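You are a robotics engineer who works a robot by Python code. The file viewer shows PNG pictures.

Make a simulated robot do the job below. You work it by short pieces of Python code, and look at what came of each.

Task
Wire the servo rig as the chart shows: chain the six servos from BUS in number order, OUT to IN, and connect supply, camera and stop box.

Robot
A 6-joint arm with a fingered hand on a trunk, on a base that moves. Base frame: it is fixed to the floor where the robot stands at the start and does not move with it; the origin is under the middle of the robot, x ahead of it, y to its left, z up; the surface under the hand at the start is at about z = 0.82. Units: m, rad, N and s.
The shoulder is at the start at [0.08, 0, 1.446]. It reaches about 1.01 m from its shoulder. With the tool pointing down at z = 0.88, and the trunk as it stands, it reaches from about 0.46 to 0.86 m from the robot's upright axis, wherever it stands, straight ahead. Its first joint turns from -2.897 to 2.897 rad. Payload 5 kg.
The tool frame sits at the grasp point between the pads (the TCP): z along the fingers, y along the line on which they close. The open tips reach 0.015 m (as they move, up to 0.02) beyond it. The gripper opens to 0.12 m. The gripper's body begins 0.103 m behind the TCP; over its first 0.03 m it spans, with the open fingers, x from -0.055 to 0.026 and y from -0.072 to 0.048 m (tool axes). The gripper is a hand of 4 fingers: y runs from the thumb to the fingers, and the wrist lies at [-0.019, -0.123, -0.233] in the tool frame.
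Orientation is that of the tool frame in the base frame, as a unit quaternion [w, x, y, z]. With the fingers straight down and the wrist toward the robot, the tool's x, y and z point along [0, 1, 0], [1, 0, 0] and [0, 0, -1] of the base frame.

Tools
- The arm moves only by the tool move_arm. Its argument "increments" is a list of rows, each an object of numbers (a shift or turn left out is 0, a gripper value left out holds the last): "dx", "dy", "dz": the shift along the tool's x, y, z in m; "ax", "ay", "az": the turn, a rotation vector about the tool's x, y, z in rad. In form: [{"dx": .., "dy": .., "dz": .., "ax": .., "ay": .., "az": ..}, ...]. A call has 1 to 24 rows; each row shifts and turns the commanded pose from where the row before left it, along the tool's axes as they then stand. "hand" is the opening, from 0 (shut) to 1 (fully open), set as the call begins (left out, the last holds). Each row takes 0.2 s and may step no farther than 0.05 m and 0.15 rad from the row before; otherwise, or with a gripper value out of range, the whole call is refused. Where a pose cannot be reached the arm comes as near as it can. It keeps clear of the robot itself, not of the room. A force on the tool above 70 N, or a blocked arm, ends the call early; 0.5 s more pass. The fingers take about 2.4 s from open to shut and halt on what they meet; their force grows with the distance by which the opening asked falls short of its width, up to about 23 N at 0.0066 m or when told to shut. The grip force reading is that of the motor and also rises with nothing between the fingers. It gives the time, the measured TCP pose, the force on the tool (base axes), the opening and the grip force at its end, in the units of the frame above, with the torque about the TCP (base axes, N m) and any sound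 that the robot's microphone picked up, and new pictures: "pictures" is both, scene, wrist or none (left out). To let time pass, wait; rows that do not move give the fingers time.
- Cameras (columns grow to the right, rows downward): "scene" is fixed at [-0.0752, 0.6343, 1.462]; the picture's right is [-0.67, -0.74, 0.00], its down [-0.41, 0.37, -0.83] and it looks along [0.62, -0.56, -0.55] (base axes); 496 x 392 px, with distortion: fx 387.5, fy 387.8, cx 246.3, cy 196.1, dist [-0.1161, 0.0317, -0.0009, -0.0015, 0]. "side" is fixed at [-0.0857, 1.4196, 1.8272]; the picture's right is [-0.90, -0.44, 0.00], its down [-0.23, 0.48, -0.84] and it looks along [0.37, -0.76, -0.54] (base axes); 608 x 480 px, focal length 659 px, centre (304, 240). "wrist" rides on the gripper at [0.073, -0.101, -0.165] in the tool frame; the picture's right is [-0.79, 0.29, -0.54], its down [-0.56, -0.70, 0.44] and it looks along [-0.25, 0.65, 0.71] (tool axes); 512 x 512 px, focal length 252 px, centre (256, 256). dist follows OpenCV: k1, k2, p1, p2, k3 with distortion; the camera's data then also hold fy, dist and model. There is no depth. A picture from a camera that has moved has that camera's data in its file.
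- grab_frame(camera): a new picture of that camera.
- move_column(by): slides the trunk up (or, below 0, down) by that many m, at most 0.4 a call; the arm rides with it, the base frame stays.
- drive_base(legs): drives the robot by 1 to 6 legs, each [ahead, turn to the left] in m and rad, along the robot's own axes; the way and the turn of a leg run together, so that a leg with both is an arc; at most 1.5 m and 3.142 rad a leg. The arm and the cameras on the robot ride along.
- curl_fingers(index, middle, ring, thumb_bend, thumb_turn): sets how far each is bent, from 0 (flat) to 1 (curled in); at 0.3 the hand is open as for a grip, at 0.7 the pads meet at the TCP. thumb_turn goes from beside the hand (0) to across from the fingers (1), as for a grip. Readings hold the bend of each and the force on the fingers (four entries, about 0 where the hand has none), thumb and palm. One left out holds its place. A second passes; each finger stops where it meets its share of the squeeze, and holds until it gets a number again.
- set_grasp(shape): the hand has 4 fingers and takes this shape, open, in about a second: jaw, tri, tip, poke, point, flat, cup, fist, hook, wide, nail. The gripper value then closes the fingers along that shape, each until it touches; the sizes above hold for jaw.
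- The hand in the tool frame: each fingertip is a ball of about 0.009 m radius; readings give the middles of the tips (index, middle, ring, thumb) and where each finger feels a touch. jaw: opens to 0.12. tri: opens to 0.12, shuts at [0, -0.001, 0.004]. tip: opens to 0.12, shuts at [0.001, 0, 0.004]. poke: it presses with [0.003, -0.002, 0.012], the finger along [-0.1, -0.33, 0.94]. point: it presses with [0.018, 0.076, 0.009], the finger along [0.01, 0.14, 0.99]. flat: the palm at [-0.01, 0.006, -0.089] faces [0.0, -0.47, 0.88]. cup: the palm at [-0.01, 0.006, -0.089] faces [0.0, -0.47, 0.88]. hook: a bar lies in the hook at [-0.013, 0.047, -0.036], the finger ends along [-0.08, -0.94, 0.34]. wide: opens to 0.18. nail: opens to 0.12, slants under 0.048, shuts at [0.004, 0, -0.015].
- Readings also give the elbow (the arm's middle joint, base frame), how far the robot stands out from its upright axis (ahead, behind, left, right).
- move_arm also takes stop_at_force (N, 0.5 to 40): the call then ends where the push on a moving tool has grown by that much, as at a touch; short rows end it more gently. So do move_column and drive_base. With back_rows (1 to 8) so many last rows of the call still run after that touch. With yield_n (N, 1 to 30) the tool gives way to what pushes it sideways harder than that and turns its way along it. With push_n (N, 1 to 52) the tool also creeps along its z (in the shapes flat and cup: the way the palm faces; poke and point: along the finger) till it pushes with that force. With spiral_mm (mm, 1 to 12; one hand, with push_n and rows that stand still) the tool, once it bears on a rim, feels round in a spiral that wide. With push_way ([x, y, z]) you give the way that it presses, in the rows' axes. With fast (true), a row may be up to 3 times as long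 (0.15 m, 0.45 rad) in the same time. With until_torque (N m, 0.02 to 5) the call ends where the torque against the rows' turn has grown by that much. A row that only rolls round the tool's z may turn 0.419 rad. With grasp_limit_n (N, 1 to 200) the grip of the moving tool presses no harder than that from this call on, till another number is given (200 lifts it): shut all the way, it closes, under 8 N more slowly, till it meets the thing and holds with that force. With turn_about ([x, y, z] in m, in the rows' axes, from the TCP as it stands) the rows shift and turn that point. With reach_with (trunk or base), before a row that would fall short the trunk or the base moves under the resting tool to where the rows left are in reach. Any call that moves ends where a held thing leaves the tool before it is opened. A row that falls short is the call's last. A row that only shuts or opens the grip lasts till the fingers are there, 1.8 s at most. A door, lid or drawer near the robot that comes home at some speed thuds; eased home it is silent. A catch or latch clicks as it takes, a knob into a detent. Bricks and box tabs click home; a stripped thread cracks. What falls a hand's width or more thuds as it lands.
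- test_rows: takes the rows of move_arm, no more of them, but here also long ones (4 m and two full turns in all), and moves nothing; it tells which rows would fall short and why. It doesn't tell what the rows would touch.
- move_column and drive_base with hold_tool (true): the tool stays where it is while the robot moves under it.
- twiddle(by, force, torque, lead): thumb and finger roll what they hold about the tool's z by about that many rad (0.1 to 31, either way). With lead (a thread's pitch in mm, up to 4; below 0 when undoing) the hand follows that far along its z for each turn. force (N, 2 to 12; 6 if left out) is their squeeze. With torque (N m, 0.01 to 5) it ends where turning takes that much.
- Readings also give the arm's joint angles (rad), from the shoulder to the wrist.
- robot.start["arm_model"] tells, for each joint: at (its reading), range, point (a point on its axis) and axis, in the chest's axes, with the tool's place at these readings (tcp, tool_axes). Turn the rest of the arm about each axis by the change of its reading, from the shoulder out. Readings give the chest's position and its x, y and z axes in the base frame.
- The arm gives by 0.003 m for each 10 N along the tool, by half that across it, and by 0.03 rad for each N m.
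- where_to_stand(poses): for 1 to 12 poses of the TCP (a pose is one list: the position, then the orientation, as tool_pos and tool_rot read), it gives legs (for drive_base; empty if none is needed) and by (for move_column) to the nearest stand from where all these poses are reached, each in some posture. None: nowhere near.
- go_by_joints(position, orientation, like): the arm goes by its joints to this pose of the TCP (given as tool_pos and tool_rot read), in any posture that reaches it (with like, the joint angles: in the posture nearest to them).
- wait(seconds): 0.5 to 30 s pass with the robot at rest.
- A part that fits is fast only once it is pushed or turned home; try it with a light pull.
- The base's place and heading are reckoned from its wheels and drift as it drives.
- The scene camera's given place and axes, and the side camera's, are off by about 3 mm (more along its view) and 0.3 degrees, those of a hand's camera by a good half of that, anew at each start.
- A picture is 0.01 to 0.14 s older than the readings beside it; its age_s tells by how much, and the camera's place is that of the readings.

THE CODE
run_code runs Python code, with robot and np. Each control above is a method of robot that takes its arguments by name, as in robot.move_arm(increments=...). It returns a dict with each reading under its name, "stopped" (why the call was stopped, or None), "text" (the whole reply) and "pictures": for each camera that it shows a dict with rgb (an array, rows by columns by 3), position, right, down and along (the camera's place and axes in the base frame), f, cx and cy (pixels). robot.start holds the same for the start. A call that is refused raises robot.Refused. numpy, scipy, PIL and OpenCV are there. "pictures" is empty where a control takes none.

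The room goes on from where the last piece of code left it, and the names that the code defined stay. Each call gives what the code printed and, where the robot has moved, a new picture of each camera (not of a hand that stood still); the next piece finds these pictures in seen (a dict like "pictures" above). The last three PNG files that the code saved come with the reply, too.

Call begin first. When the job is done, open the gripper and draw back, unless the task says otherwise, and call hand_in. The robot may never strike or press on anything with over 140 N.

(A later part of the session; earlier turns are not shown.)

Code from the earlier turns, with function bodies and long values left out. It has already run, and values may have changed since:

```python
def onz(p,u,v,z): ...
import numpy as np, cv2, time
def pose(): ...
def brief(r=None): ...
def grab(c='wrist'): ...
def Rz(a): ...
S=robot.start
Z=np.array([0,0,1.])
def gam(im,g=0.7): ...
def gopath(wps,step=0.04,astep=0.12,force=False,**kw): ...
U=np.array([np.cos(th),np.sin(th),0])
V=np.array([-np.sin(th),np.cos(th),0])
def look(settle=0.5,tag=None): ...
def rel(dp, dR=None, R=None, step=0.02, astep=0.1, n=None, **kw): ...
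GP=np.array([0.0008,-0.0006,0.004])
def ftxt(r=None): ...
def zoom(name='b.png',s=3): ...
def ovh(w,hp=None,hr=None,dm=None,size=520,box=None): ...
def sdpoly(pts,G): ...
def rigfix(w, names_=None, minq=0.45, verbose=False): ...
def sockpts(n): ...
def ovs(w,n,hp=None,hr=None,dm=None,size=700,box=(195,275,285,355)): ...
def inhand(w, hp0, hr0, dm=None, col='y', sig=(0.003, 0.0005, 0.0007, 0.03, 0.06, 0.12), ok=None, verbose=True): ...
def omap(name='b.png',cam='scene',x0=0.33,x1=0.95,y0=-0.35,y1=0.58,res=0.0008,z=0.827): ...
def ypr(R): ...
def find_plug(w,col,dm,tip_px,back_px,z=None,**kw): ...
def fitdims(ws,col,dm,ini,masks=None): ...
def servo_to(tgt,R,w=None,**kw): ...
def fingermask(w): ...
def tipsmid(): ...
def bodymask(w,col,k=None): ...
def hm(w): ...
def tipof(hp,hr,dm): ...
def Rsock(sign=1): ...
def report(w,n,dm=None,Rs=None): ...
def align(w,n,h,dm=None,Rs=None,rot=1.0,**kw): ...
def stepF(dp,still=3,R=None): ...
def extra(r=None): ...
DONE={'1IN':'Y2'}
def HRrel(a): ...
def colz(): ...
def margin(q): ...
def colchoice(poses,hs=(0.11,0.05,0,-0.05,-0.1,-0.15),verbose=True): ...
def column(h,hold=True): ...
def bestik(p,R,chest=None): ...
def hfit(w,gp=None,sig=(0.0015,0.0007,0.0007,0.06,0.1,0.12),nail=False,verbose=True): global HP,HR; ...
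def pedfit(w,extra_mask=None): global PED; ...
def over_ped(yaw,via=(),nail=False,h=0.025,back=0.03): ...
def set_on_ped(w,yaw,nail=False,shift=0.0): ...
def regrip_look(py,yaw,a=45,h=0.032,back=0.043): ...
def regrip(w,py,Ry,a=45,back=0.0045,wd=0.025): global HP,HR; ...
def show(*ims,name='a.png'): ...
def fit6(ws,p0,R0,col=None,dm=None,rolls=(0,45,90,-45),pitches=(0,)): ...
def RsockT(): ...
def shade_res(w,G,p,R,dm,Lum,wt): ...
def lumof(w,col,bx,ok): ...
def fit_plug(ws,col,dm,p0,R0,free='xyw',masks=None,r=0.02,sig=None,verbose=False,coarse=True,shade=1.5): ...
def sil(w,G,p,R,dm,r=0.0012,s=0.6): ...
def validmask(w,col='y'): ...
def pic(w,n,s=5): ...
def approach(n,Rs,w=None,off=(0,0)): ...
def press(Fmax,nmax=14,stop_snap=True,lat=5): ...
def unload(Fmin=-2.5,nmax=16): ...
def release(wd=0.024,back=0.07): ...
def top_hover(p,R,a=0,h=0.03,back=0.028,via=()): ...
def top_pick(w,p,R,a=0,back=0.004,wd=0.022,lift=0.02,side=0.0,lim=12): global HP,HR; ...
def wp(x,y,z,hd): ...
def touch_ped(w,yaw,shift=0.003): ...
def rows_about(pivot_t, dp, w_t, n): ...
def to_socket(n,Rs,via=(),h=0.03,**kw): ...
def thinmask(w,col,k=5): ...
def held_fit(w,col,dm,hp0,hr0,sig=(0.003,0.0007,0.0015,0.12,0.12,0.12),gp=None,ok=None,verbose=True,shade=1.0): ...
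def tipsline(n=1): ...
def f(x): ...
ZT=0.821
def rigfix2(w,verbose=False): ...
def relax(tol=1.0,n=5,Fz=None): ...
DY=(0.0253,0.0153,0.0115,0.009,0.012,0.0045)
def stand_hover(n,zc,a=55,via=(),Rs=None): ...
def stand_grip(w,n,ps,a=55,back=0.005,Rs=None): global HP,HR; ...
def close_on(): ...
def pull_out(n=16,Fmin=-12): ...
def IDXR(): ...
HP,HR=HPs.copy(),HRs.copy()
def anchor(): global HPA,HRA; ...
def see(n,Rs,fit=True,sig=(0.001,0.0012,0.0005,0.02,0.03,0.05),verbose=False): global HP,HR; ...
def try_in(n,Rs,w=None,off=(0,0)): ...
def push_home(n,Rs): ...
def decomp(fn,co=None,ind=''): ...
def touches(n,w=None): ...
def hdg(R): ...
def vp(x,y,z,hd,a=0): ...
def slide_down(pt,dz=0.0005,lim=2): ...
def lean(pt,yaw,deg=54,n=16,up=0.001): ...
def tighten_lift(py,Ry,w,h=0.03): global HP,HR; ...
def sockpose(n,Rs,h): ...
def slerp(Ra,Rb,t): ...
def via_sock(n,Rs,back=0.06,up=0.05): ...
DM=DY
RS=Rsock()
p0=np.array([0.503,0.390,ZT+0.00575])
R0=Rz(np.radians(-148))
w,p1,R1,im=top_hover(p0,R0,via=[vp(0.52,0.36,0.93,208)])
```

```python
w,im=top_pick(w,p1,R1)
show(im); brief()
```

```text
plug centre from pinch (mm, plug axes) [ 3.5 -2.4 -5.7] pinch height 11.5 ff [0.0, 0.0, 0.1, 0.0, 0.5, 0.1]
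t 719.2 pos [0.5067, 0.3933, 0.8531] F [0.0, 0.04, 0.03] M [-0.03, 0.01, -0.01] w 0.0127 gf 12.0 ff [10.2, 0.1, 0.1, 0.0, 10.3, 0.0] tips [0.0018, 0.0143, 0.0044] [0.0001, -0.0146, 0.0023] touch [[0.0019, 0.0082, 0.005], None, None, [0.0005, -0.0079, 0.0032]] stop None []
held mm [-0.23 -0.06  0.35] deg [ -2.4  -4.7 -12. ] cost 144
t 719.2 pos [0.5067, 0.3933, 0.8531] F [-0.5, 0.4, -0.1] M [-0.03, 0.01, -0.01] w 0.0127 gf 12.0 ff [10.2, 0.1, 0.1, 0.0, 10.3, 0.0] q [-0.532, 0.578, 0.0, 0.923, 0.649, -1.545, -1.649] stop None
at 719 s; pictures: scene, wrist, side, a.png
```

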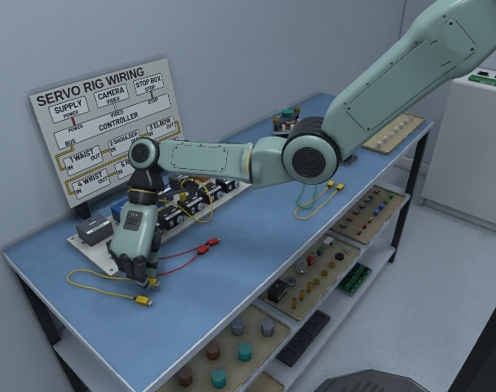

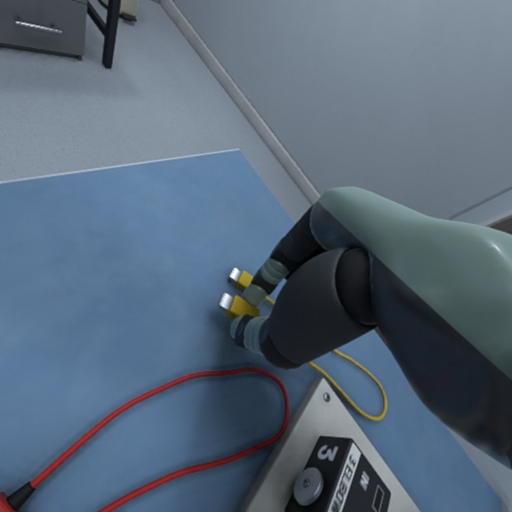

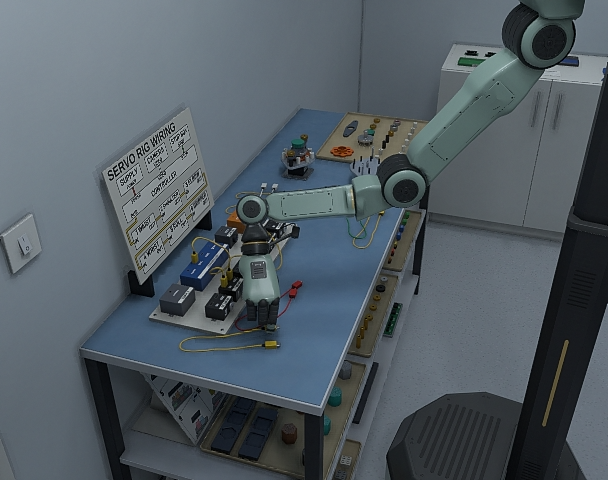

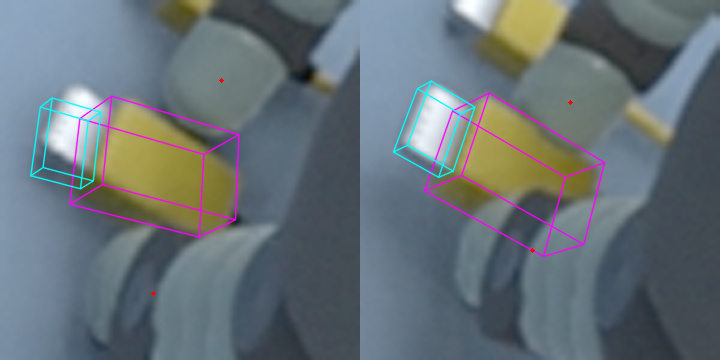

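```python
def nominal_top(back=0.004,dz=-0.0056):
    global HP,HR
    HR=HRrel(0).astype(float); HP=GP+HR@np.array([back,0.0003,dz])
nominal_top()
yaw=np.radians(86)
w,im1=over_ped(yaw,via=[wp(0.478,0.34,0.848,208),wp(0.46,0.25,0.848,190),wp(0.465,0.16,0.848,155),wp(0.505,0.125,0.852,112)],h=0.02)
ftxt()
show(im1,cv2.resize(gam(w['rgb']),None,fx=1.2,fy=1.2))
```

```text
held mm [-0.44 -0.11  0.2 ] deg [-1.4  0.2  0.7] cost 69
ped [0.5321 0.1949 0.8268] -103.6 moved 2.0 mm cost 25
t 727.6 pos [0.5322, 0.158, 0.8692] F [-0.07, -0.03, 0.3] M [0.02, 0.01, -0.03] w 0.0117 gf 12.2 ff [10.0, 0.1, 0.0, 0.0, 10.1, 0.1] tips [0.0017, 0.0148, 0.0046] [0.0007, -0.0149, 0.003] touch [[0.0028, 0.0088, 0.0048], None, None, [0.0008, -0.0074, 0.0029]] stop None []
at 728 s; pictures: scene, wrist, side, a.png
```

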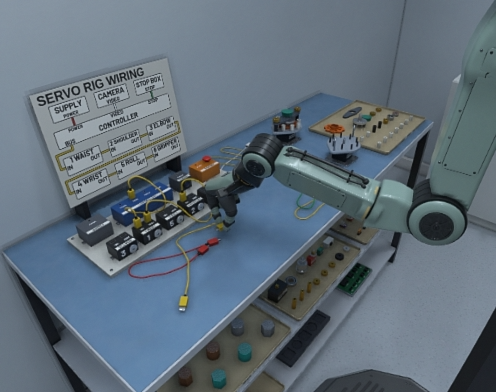

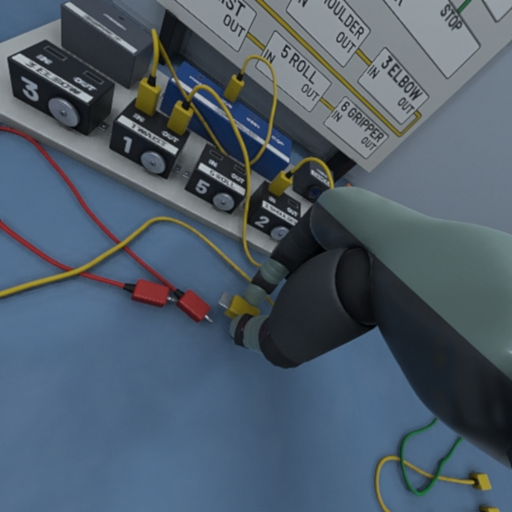

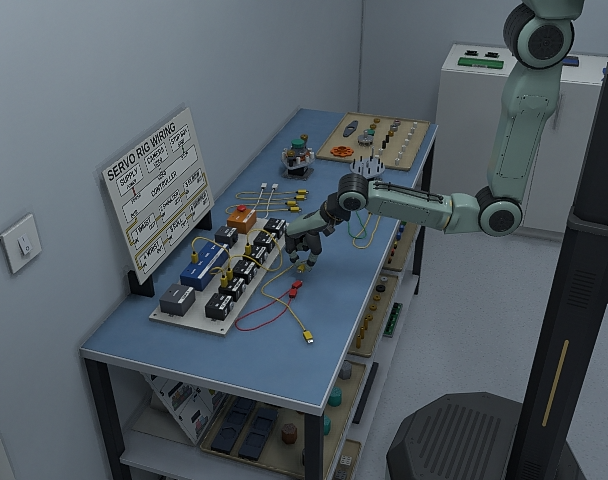

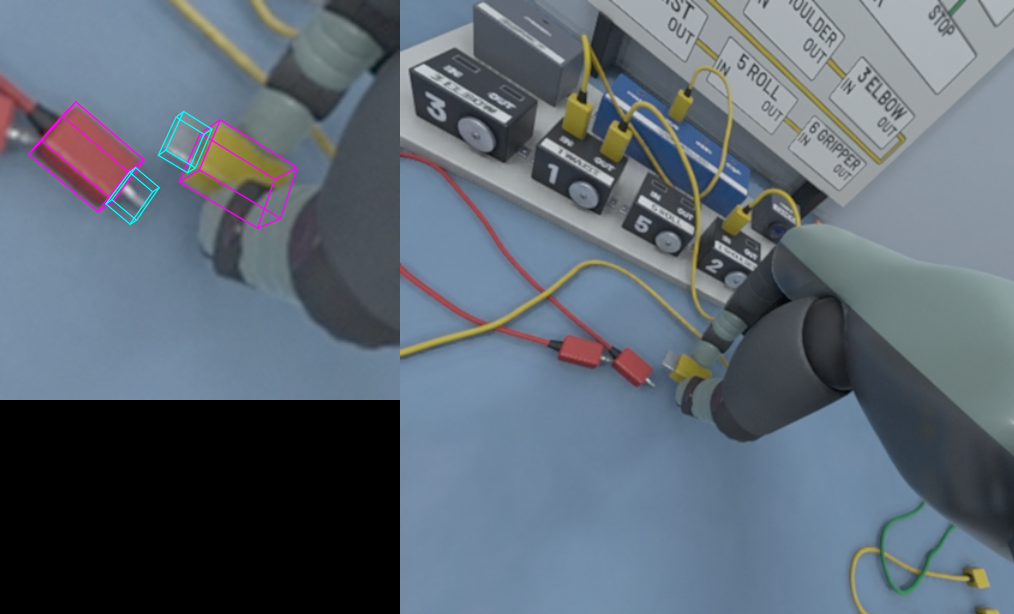

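```python
def rest_regrip(w,yaw,deg=52):
    w,pt,im1=touch_ped(w,yaw)
    slide_down(pt)
    w,py,Ry,im3=lean(pt,yaw,deg)
    w=tighten_lift(py,Ry,w); ftxt()
    return w,np.hstack([im1,im3,ovh(w,dm=DM,size=360,box=(205,275,285,355))])
w,im=rest_regrip(w,yaw); show(im)
```

```text
set down at [-1.4  0.5 -0.4] [11.0, 0.0, 0.0, 0.1, 11.0, 0.1]
slide 0.7/4.6 1.3/4.9 1.9/4.3 0.7/5.1 1.4/3.1 2.2/1.3 pinch over centre 0.6 [2.1, 0.1, 0.1, 0.0, 1.7, 0.0]
t 743.9 pos [0.5306, 0.1917, 0.8392] F [0.06, 0.25, 0.34] M [-0.05, 0.01, 0.03] w 0.0109 gf 2.3 ff [1.1, 0.1, 0.1, 0.1, 1.1, 0.0] tips [0.0018, 0.0144, 0.0046] [-0.0001, -0.015, 0.0026] touch [[0.0017, 0.008, 0.0055], None, None, [0.0009, -0.0074, 0.0029]] stop None []
on rest [0.5298 0.1978 0.8388] [89.7 -2.4  0. ] cost 22
centre from pinch [3.5 0.7 0.8]
held mm [ 0.47 -0.55 -0.03] deg [-1.4 -1.6 -0.1] cost 78
a_rel 48.0 gf 14.2
t 746.9 pos [0.5305, 0.191, 0.8717] F [0.41, -0.04, -0.12] M [-0.02, 0.02, 0.01] w 0.0101 gf 14.2 ff [11.7, 0.0, 0.0, 0.1, 11.7, 0.0] tips [0.003, 0.0125, 0.0045] [0.0004, -0.0131, 0.0035] touch [[0.0024, 0.0076, 0.0046], None, None, [0.001, -0.0079, 0.0022]] stop None []
at 747 s; pictures: scene, wrist, side, a.png
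```

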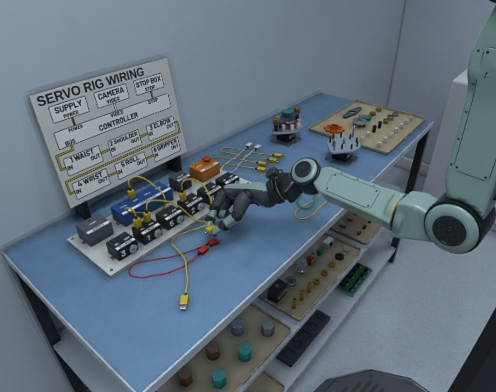

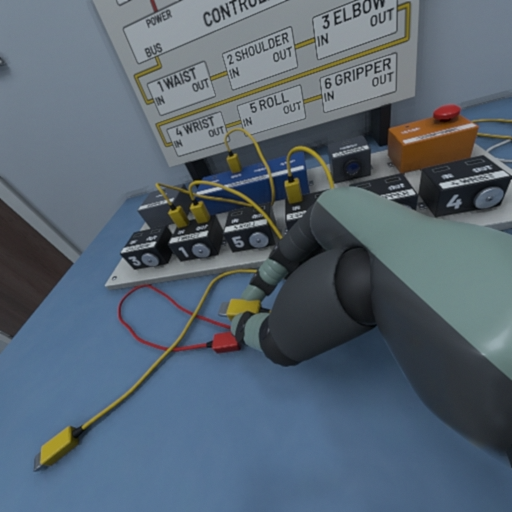

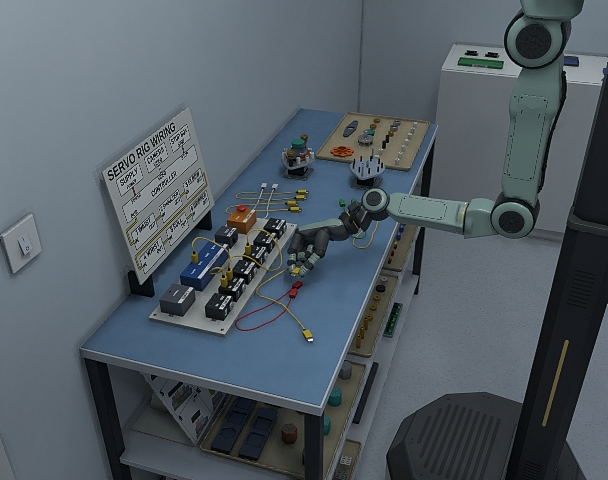

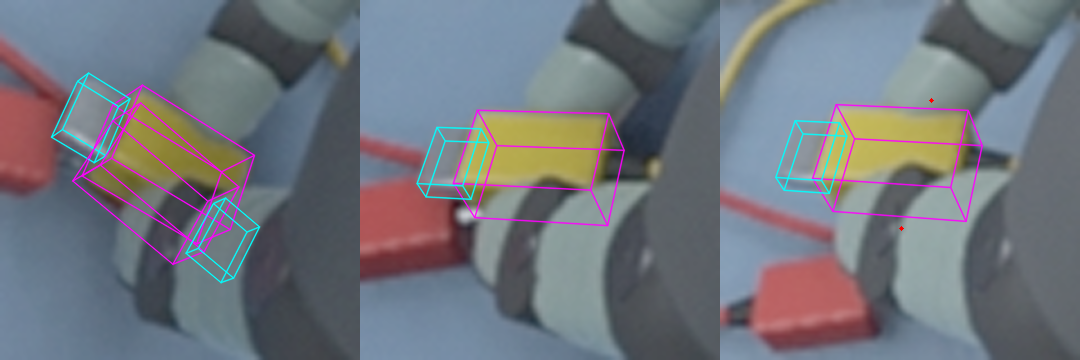

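```python
w=to_socket('3IN',RS,via_sock('3IN',RS)); anchor()
w,t,F,im=try_in('3IN',RS,w); ftxt(); show(im)
```

```text
rigfix [('3IN', 0.87), ('3OUT', 0.93), ('cP', 0.91)] [ 0.48 -0.21 -0.46] 0.06
held mm [-0.22 -0.42 -0.3 ] deg [ 0.9 -0.3  1.2] cost 69
tip-socket uvz mm [ 1.35  0.   11.01] tilt about u,v,z deg [-1.1  0.3 -0.9]
tip-socket uvz mm [-0.62 -0.64  3.21] tilt about u,v,z deg [-1.1  1.  -0.7]
tip-socket uvz mm [0.23 0.11 2.04] tilt about u,v,z deg [-1.3  0.9 -0.7]
press 0.1/94.2 0.1/94.7 1.6/94.4 2.8/94.2 5.3/93.3 F [-0.  -0.1  5.3]
tip-socket uvz mm [-0.01  0.97  0.64] tilt about u,v,z deg [-0.9  0.4 -1. ]
t 763.8 pos [0.656, 0.3977, 0.8933] F [-0.63, -0.06, 4.93] M [0.02, 0.03, 0.0] w 0.0088 gf 14.0 ff [12.5, 0.0, 0.0, 0.0, 12.4, 0.0] tips [0.0018, 0.0135, 0.0047] [-0.0012, -0.0131, 0.0032] touch [[0.0018, 0.0092, 0.0049], None, None, [0.0013, -0.0066, 0.0033]] stop None []
at 764 s; pictures: scene, wrist, side, a.png
```

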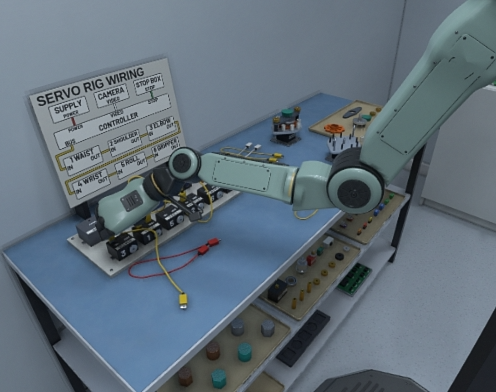

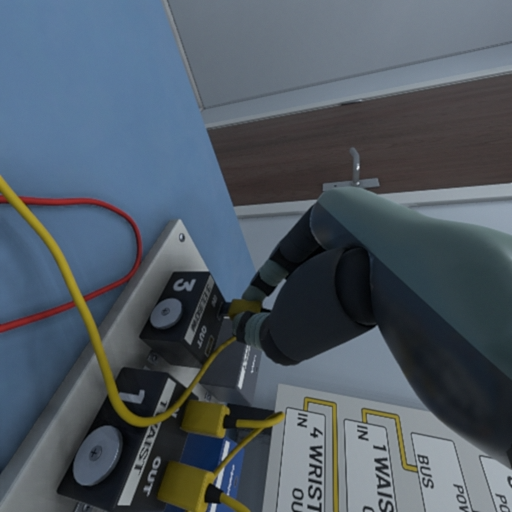

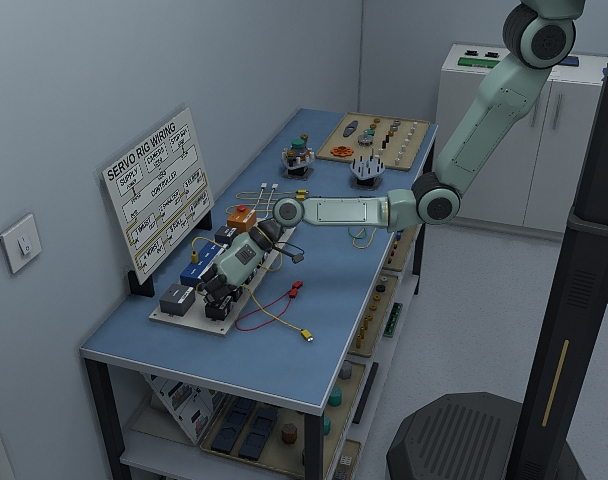

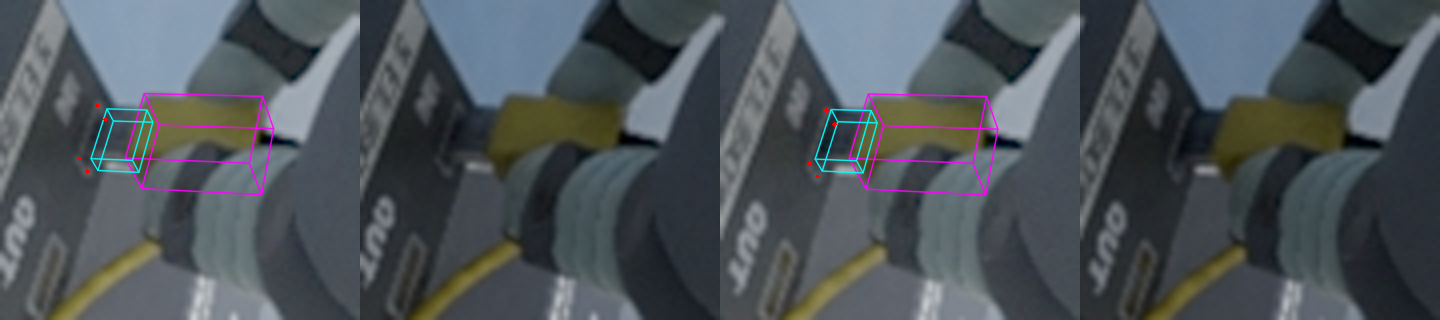

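```python
def lift_off(n=3):
    for i in range(8):
        F=stepF([0,0,0.0015])
        if F[2]<0.7: break
    stepF([0,0,0.002])
def retry(n,Rs,off):
    lift_off()
    w,t,e=see(n,Rs,fit=False)
    o=U*off[0]+V*off[1]
    for k_ in range(2):
        if np.linalg.norm((t-o)[:2])>0.0004:
            rel(np.array([-t[0],-t[1],0])+o); w,t,e=see(n,Rs,fit=False)
    im1=pic(w,n,4); F,sn=press(4.8); w,t,e=see(n,Rs)
    return w,t,F,np.hstack([im1,pic(w,n,4)])
w,t,F,im=retry('3IN',RS,(-0.0009,-0.0006)); ftxt(); show(im)
```

```text
tip-socket uvz mm [-1.28  0.49  3.99] tilt about u,v,z deg [-1.   0.5 -0.9]
tip-socket uvz mm [-0.11 -0.1   4.74] tilt about u,v,z deg [-1.   0.5 -1. ]
tip-socket uvz mm [-0.89 -0.69  4.5 ] tilt about u,v,z deg [-1.   0.5 -1.1]
press 0.2/96.5 -0.3/95.7 0.0/95.7 1.1/93.1 1.5/92.5 2.0/92.0 3.4/92.9 4.4/92.7 5.6/92.4 F [0.2 0.3 5.6]
tip-socket uvz mm [-1.06 -1.   -1.55] tilt about u,v,z deg [-0.2  0.5 -1.5]
t 778.6 pos [0.6556, 0.3958, 0.8924] F [0.35, 0.04, 5.32] M [0.0, -0.02, -0.01] w 0.0095 gf 13.9 ff [12.3, 0.0, 0.0, 0.0, 12.0, 0.1] tips [0.0018, 0.0135, 0.0047] [0.0009, -0.0127, 0.0033] touch [[0.0007, 0.0079, 0.0039], None, None, [0.0012, -0.0072, 0.0032]] stop None []
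at 779 s; pictures: scene, wrist, side, a.png
```

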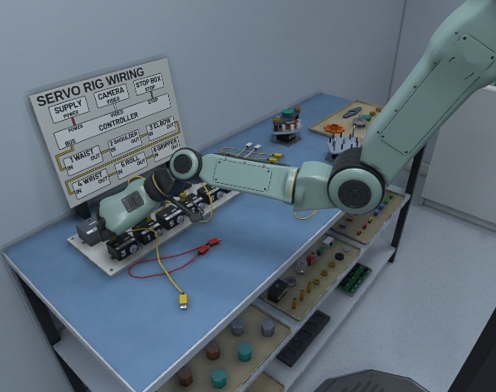

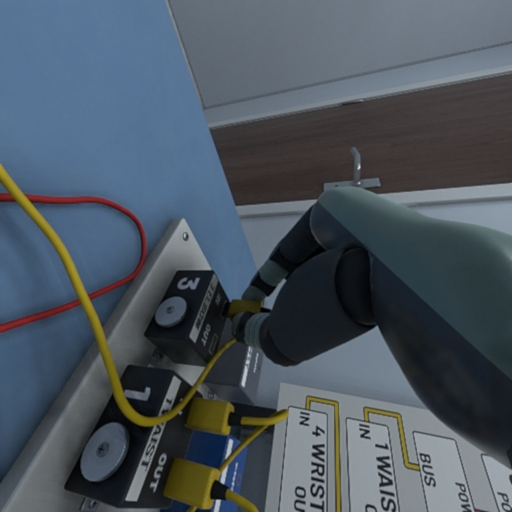

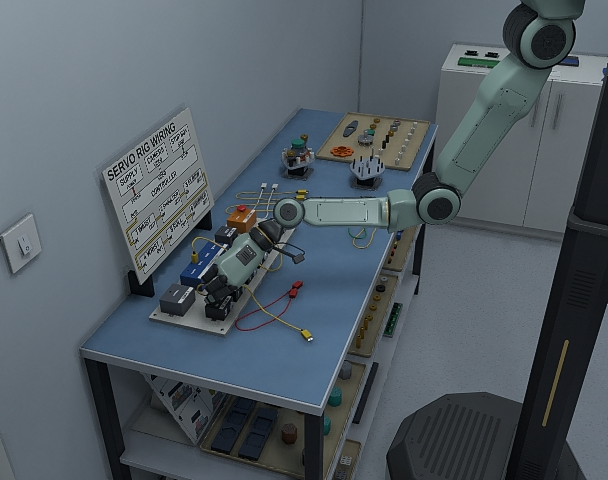

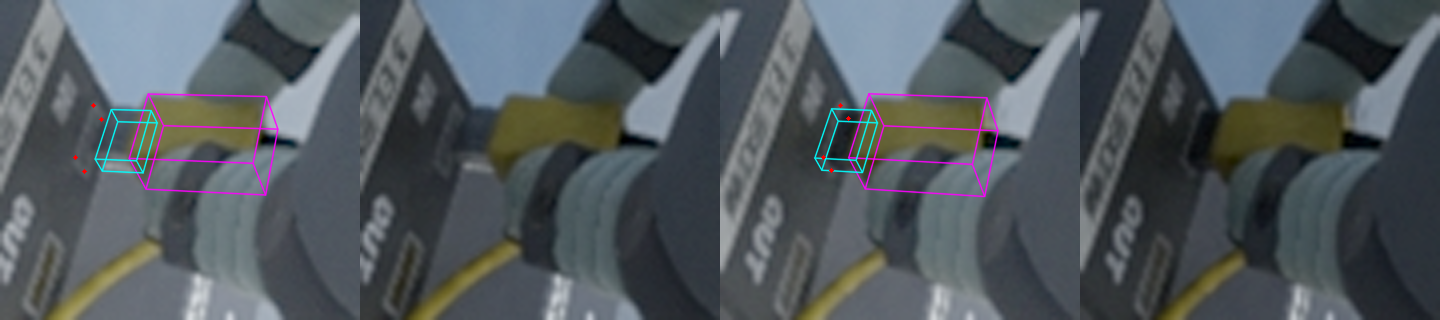

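```python
ok_,im=push_home('3IN',RS); ftxt(); print(ok_)
if ok_:
    DONE['3IN']='Y1'; release(); r=rel(-U*0.03+Z*0.04,step=0.01,stop_at_force=3); ftxt()
w=look(); show(im,cv2.resize(gam(w['rgb']),None,fx=1.2,fy=1.2))
```

```text
press 5.2/89.3 6.4/89.9 6.2/89.9 7.8/89.2 7.7/88.8 9.2/88.6 6.9/87.0 ['heard: snap'] F [0.3 0.2 6.9]
press 7.6/83.4 8.7/83.3 8.8/83.3 10.0/83.2 F [ 0.5  0.7 10. ]
tip-socket uvz mm [-1.85 -3.37 -9.42] tilt about u,v,z deg [ 4.1  2.7 -2.2]
pull 9.1/83.3 7.2/83.4 6.7/83.8 6.5/83.8 4.7/84.8 4.4/84.9 2.5/85.1 1.5/85.3 -0.3/86.5 -1.4/86.6 -3.4/87.0 F [ 0.2  0.9 -3.4]
t 798.9 pos [0.6562, 0.3962, 0.887] F [0.05, 0.88, -3.41] M [-0.01, 0.0, 0.04] w 0.0092 gf 13.8 ff [11.8, 0.0, 0.0, 0.0, 11.0, 0.1] tips [0.0038, 0.0121, 0.0052] [0.0018, -0.0133, 0.0029] touch [[0.0024, 0.0084, 0.0045], None, None, [0.0019, -0.0081, 0.0035]] stop None []
True
t 807.7 pos [0.5776, 0.3835, 0.9869] F [0.0, -0.3, -0.4] M [-0.02, 0.0, 0.0] w 0.024 gf 0.0 ff [0.0, 0.0, 0.0, 0.0, 0.1, 0.1] tips [-0.0001, 0.0211, 0.0048] [0.0001, -0.0223, 0.0025] touch None stop None []
at 808 s; pictures: scene, wrist, side, a.png
```

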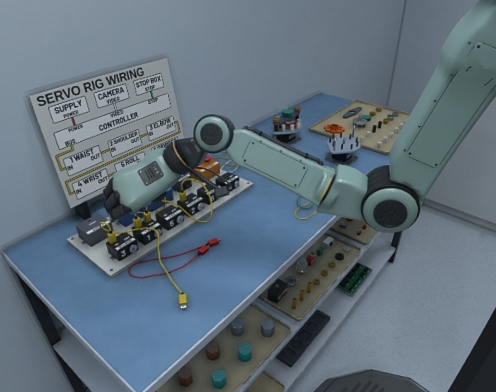

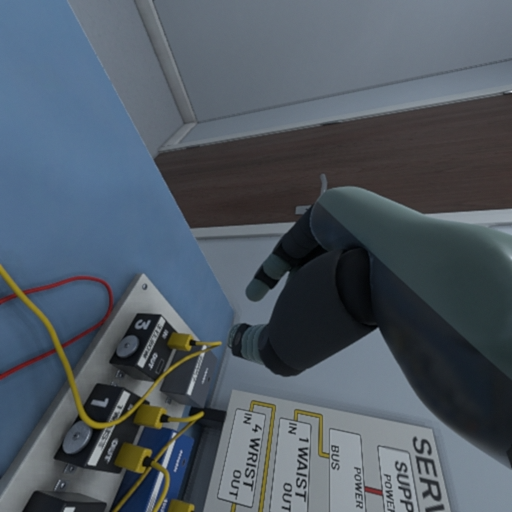

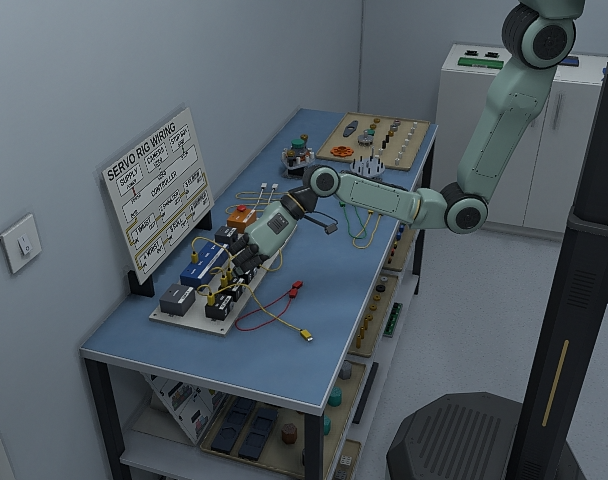

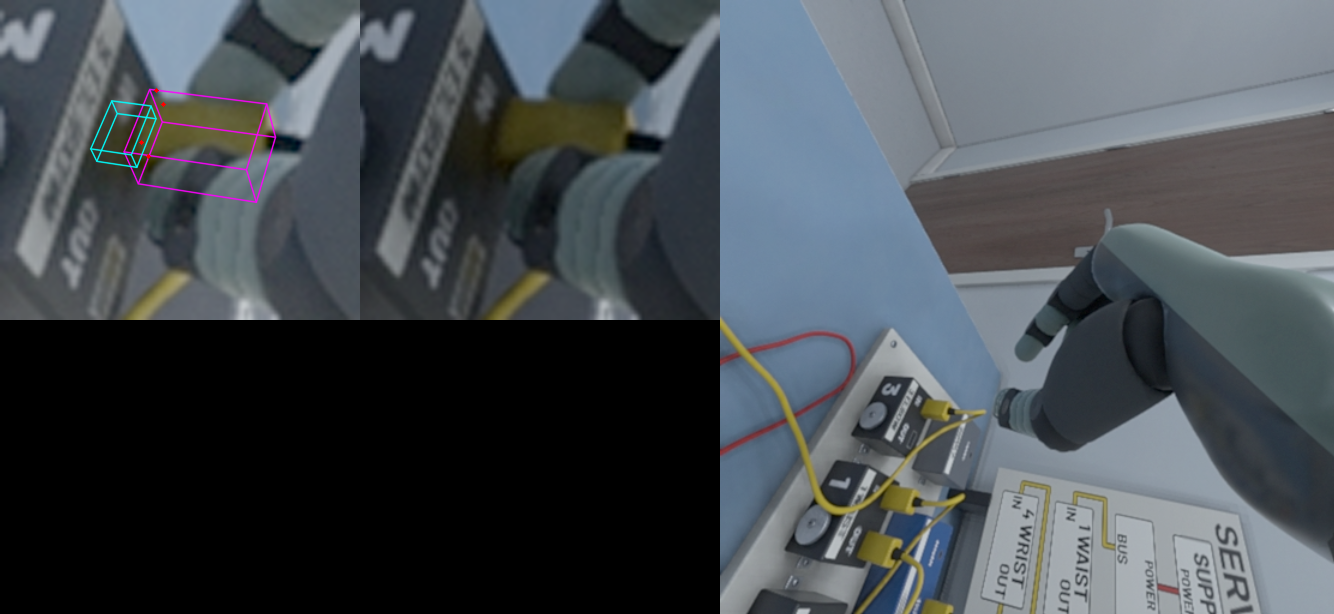

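```python
s_=grab('side'); c_=grab('scene')
a=onz(s_,302,331,0.827); b=onz(s_,310,340,0.827); print(a,b,np.degrees(np.arctan2(*(b-a)[1::-1])))
a2=onz(c_,181,293,0.827); b2=onz(c_,183,307,0.827); print(a2,b2,np.degrees(np.arctan2(*(b2-a2)[1::-1])))
p0=(a+b+a2+b2)/4; p0[2]=ZT+0.00575; hd=np.degrees(np.arctan2(*((b-a)+(b2-a2))[1::-1])); print(p0,hd)
R0=Rz(np.radians(hd))
colchoice([vp(p0[0],p0[1],0.832,hd),vp(p0[0],p0[1],0.86,hd)],hs=(0.06,0.02,-0.03))
w,p1,R1,im=top_hover(p0,R0,via=[vp(0.5,0.37,0.96,170,-15),vp(0.45,0.36,0.9,hd)])
show(im,cv2.resize(gam(w['rgb']),None,fx=1.2,fy=1.2)); brief()
```

```text
[0.4354 0.3601 0.827 ] [0.4051 0.3804 0.827 ] 146.189054027994
[0.4453 0.3514 0.827 ] [0.4103 0.3706 0.827 ] 151.29271839334413
[0.424  0.3656 0.8267] 148.85565058479543
0.06 [0.3  0.29]
0.02 [0.29 0.3 ]
-0.03 [0.31 0.32]
plug [0.4262 0.3582 0.8267] [149.6  -0.    0. ] moved 7.8 cost 40
t 811.4 pos [0.4492, 0.351, 0.8568] F [-0.1, 0.8, -0.1] M [-0.01, -0.01, 0.01] w 0.024 gf 0.0 ff [0.0, 0.0, 0.1, 0.0, 0.1, 0.0] q [-0.634, 0.045, 0.0, 1.719, 0.253, -1.164, -0.424] stop None
at 811 s; pictures: scene, wrist, side, a.png
```

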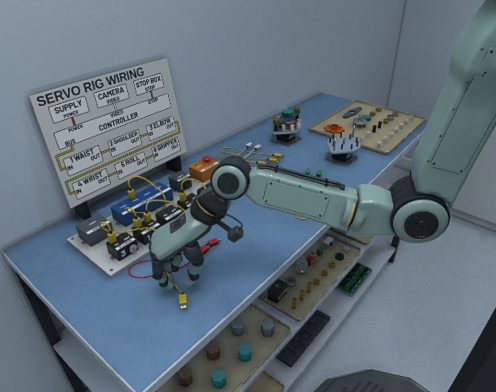

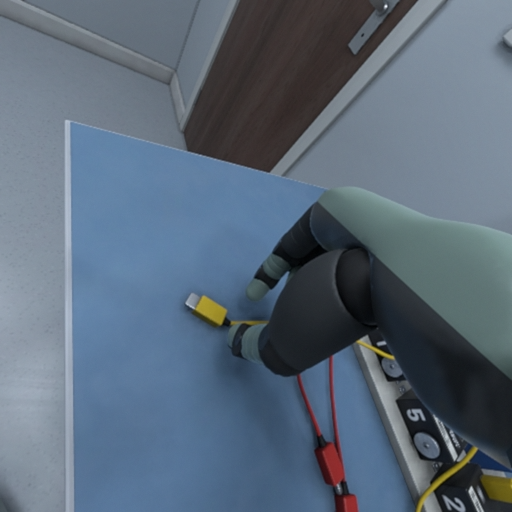

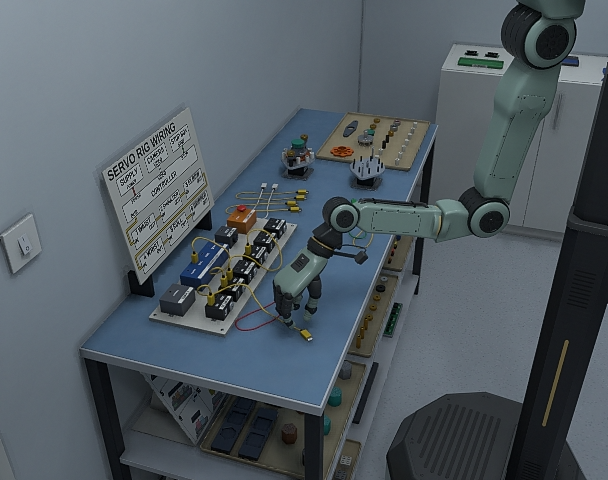

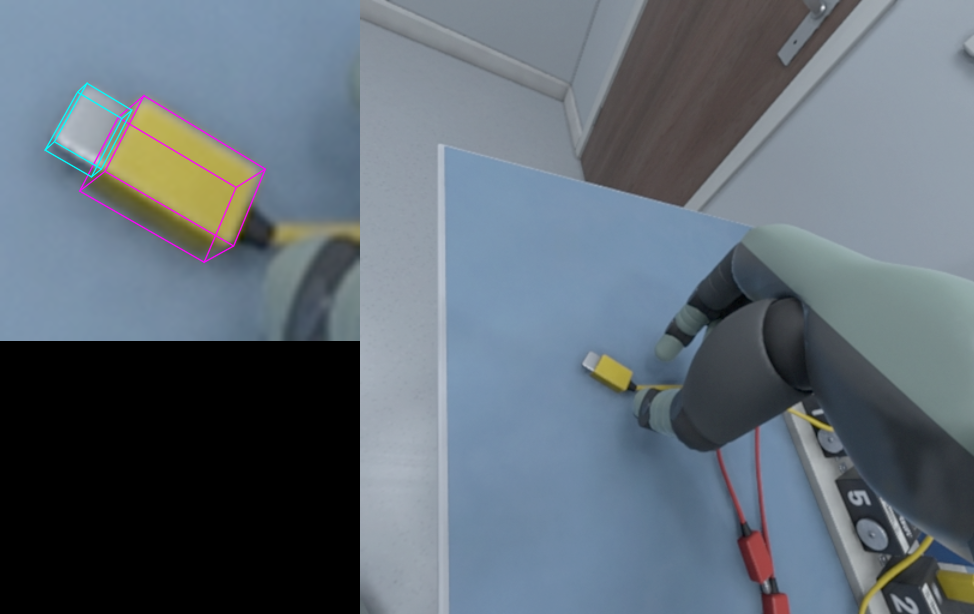

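```python
w,im=top_pick(w,p1,R1)
assert S['gripper_width']>0.005
yaw=np.radians(86)
w,im1=over_ped(yaw,via=[wp(0.455,0.27,0.855,150),wp(0.475,0.18,0.858,135),wp(0.51,0.14,0.858,105)],h=0.02)
ftxt()
show(im,im1)
```

```text
plug centre from pinch (mm, plug axes) [ 4.5 -0.2 -4.7] pinch height 10.4 ff [0.0, 0.0, 0.1, 0.0, 0.2, 0.0]
t 822.9 pos [0.4312, 0.3579, 0.8541] F [-0.06, 0.07, -0.24] M [-0.01, -0.03, 0.0] w 0.0104 gf 12.4 ff [11.4, 0.1, 0.1, 0.1, 11.4, 0.1] tips [0.0017, 0.0147, 0.0048] [-0.0003, -0.0146, 0.0033] touch [[0.0026, 0.0092, 0.0047], None, None, [0.0011, -0.0069, 0.0041]] stop None []
held mm [-0.35 -0.03  0.03] deg [-0.6 -0.8 -1. ] cost 75
held mm [-0.58  0.02 -0.16] deg [0.2 0.1 1.6] cost 78
ped [0.5312 0.1933 0.8268] -102.1 moved 1.9 mm cost 30
t 829.4 pos [0.53, 0.1589, 0.8689] F [0.09, -0.11, -0.13] M [-0.01, 0.01, 0.01] w 0.0103 gf 11.6 ff [11.9, 0.1, 0.0, 0.1, 12.0, 0.0] tips [0.0017, 0.0147, 0.0048] [-0.0014, -0.0153, 0.0029] touch [[0.0011, 0.0101, 0.0046], None, None, [0.0001, -0.0072, 0.0039]] stop None []
at 829 s; pictures: scene, wrist, side, a.png
```

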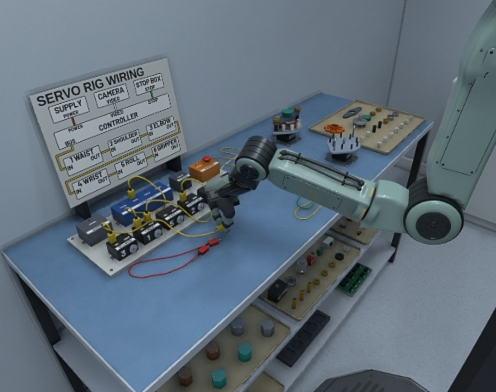

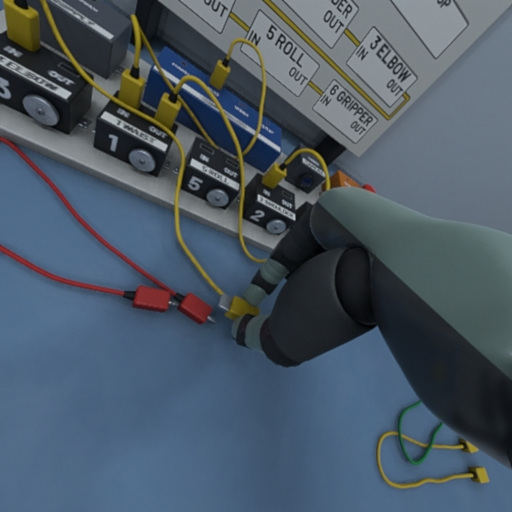

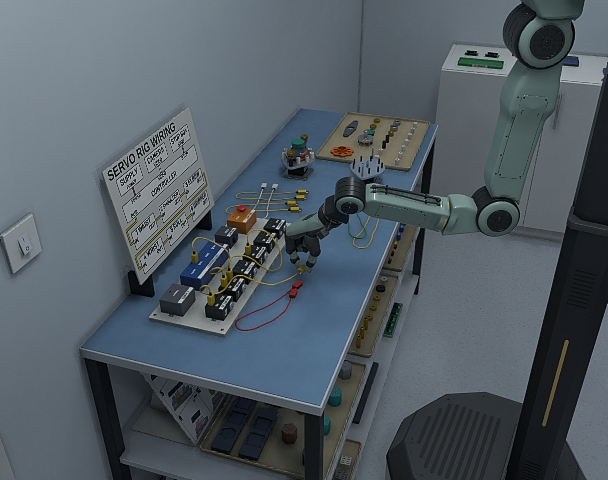

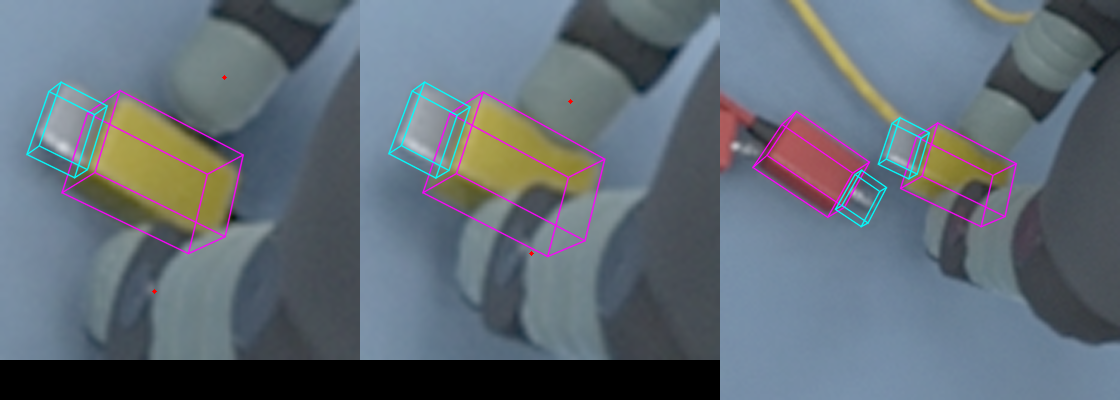

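```python
w,im=rest_regrip(w,yaw); show(im)
```

```text
set down at [-0.9  0.8  0.6] [12.0, 0.1, 0.1, 0.1, 12.2, 0.0]
slide 2.0/5.1 3.3/4.7 3.4/2.5 3.8/2.5 4.0/2.7 5.1/1.5 4.9/1.2 pinch over centre -0.2 [3.3, 0.0, 0.0, 0.0, 3.8, 0.0]
t 846.8 pos [0.5296, 0.1889, 0.8388] F [0.19, -0.45, 1.92] M [-0.02, -0.02, -0.01] w 0.0118 gf 2.1 ff [2.8, 0.0, 0.0, 0.0, 3.1, 0.0] tips [0.0014, 0.0158, 0.0048] [0.0005, -0.0151, 0.0044] touch [[0.0014, 0.0093, 0.0042], None, None, [-0.0006, -0.0073, 0.0057]] stop None []
on rest [0.5312 0.1976 0.8388] [87.4 -7.1  0. ] cost 26
centre from pinch [ 5.4 -1.4  0.1]
held mm [-0.37 -1.44  0.75] deg [0.6 1.2 2. ] cost 120
a_rel 45.1 gf 13.9
t 849.9 pos [0.531, 0.188, 0.8705] F [0.29, -0.06, 0.23] M [0.0, 0.01, 0.0] w 0.0086 gf 13.9 ff [13.6, 0.0, 0.1, 0.1, 13.6, 0.0] tips [0.0016, 0.0154, 0.0051] [-0.0001, -0.0146, 0.004] touch [[0.0007, 0.0077, 0.005], None, None, [0.001, -0.0068, 0.0043]] stop None []
at 850 s; pictures: scene, wrist, side, a.png
```

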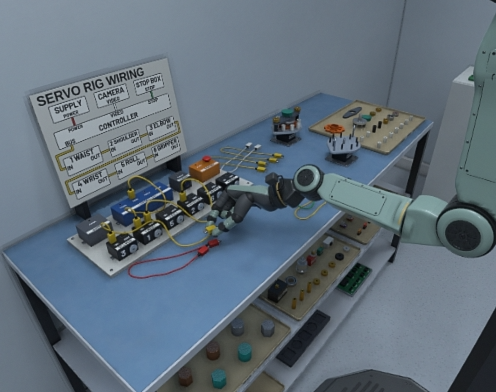

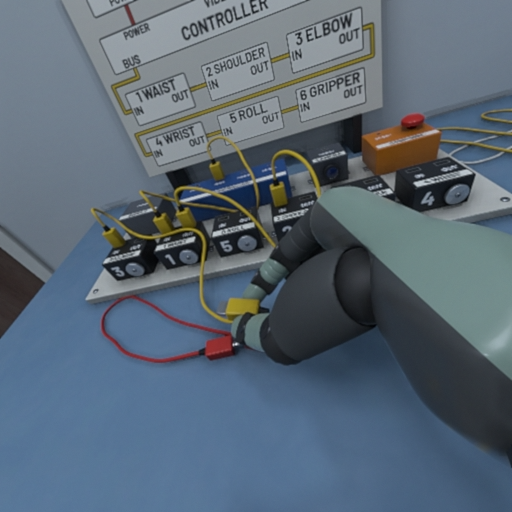

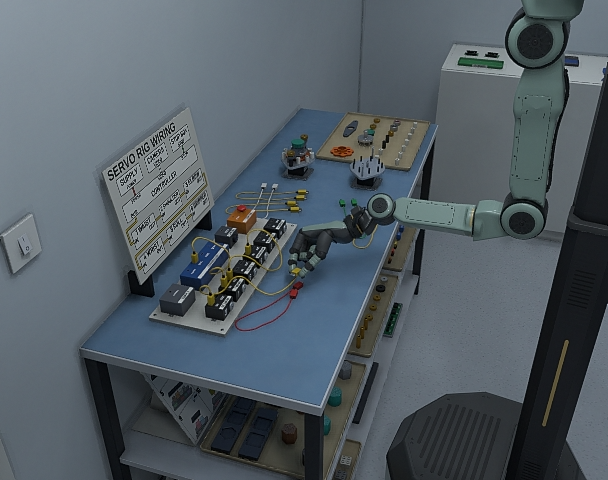

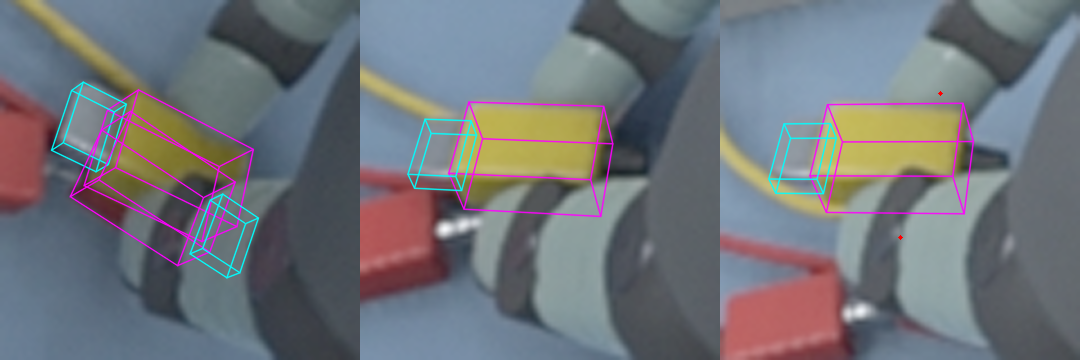

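```python
HP=GP+HR@np.array([0.005,0.0,0.0003]); anchor()
w=to_socket('6IN',RS,via_sock('6IN',RS,back=0.04,up=0.07)); anchor(); ftxt()
show(pic(w,'6IN',5),cv2.resize(gam(w['rgb']),None,fx=1.2,fy=1.2)); zoom()
```

```text
rigfix [('2OUT', 0.77), ('6OUT', 0.82), ('4IN', 0.89), ('boxS', 0.86)] [ 0.35 -0.3  -1.16] 0.34
held mm [-0.18 -1.08  0.61] deg [ 0.6 -1.5 -2. ] cost 105
tip-socket uvz mm [-0.78  2.54 12.44] tilt about u,v,z deg [ 2.1  1.4 -0.5]
t 858.9 pos [0.6972, 0.0967, 0.9086] F [0.24, -0.34, -0.21] M [-0.01, 0.0, 0.0] w 0.0086 gf 13.8 ff [13.5, 0.0, 0.0, 0.0, 13.5, 0.0] tips [0.0016, 0.0154, 0.0051] [-0.0001, -0.0146, 0.004] touch [[0.0008, 0.0093, 0.0053], None, None, [0.0012, -0.0067, 0.0046]] stop None []
at 859 s; pictures: scene, wrist, side, a.png, b.png
```

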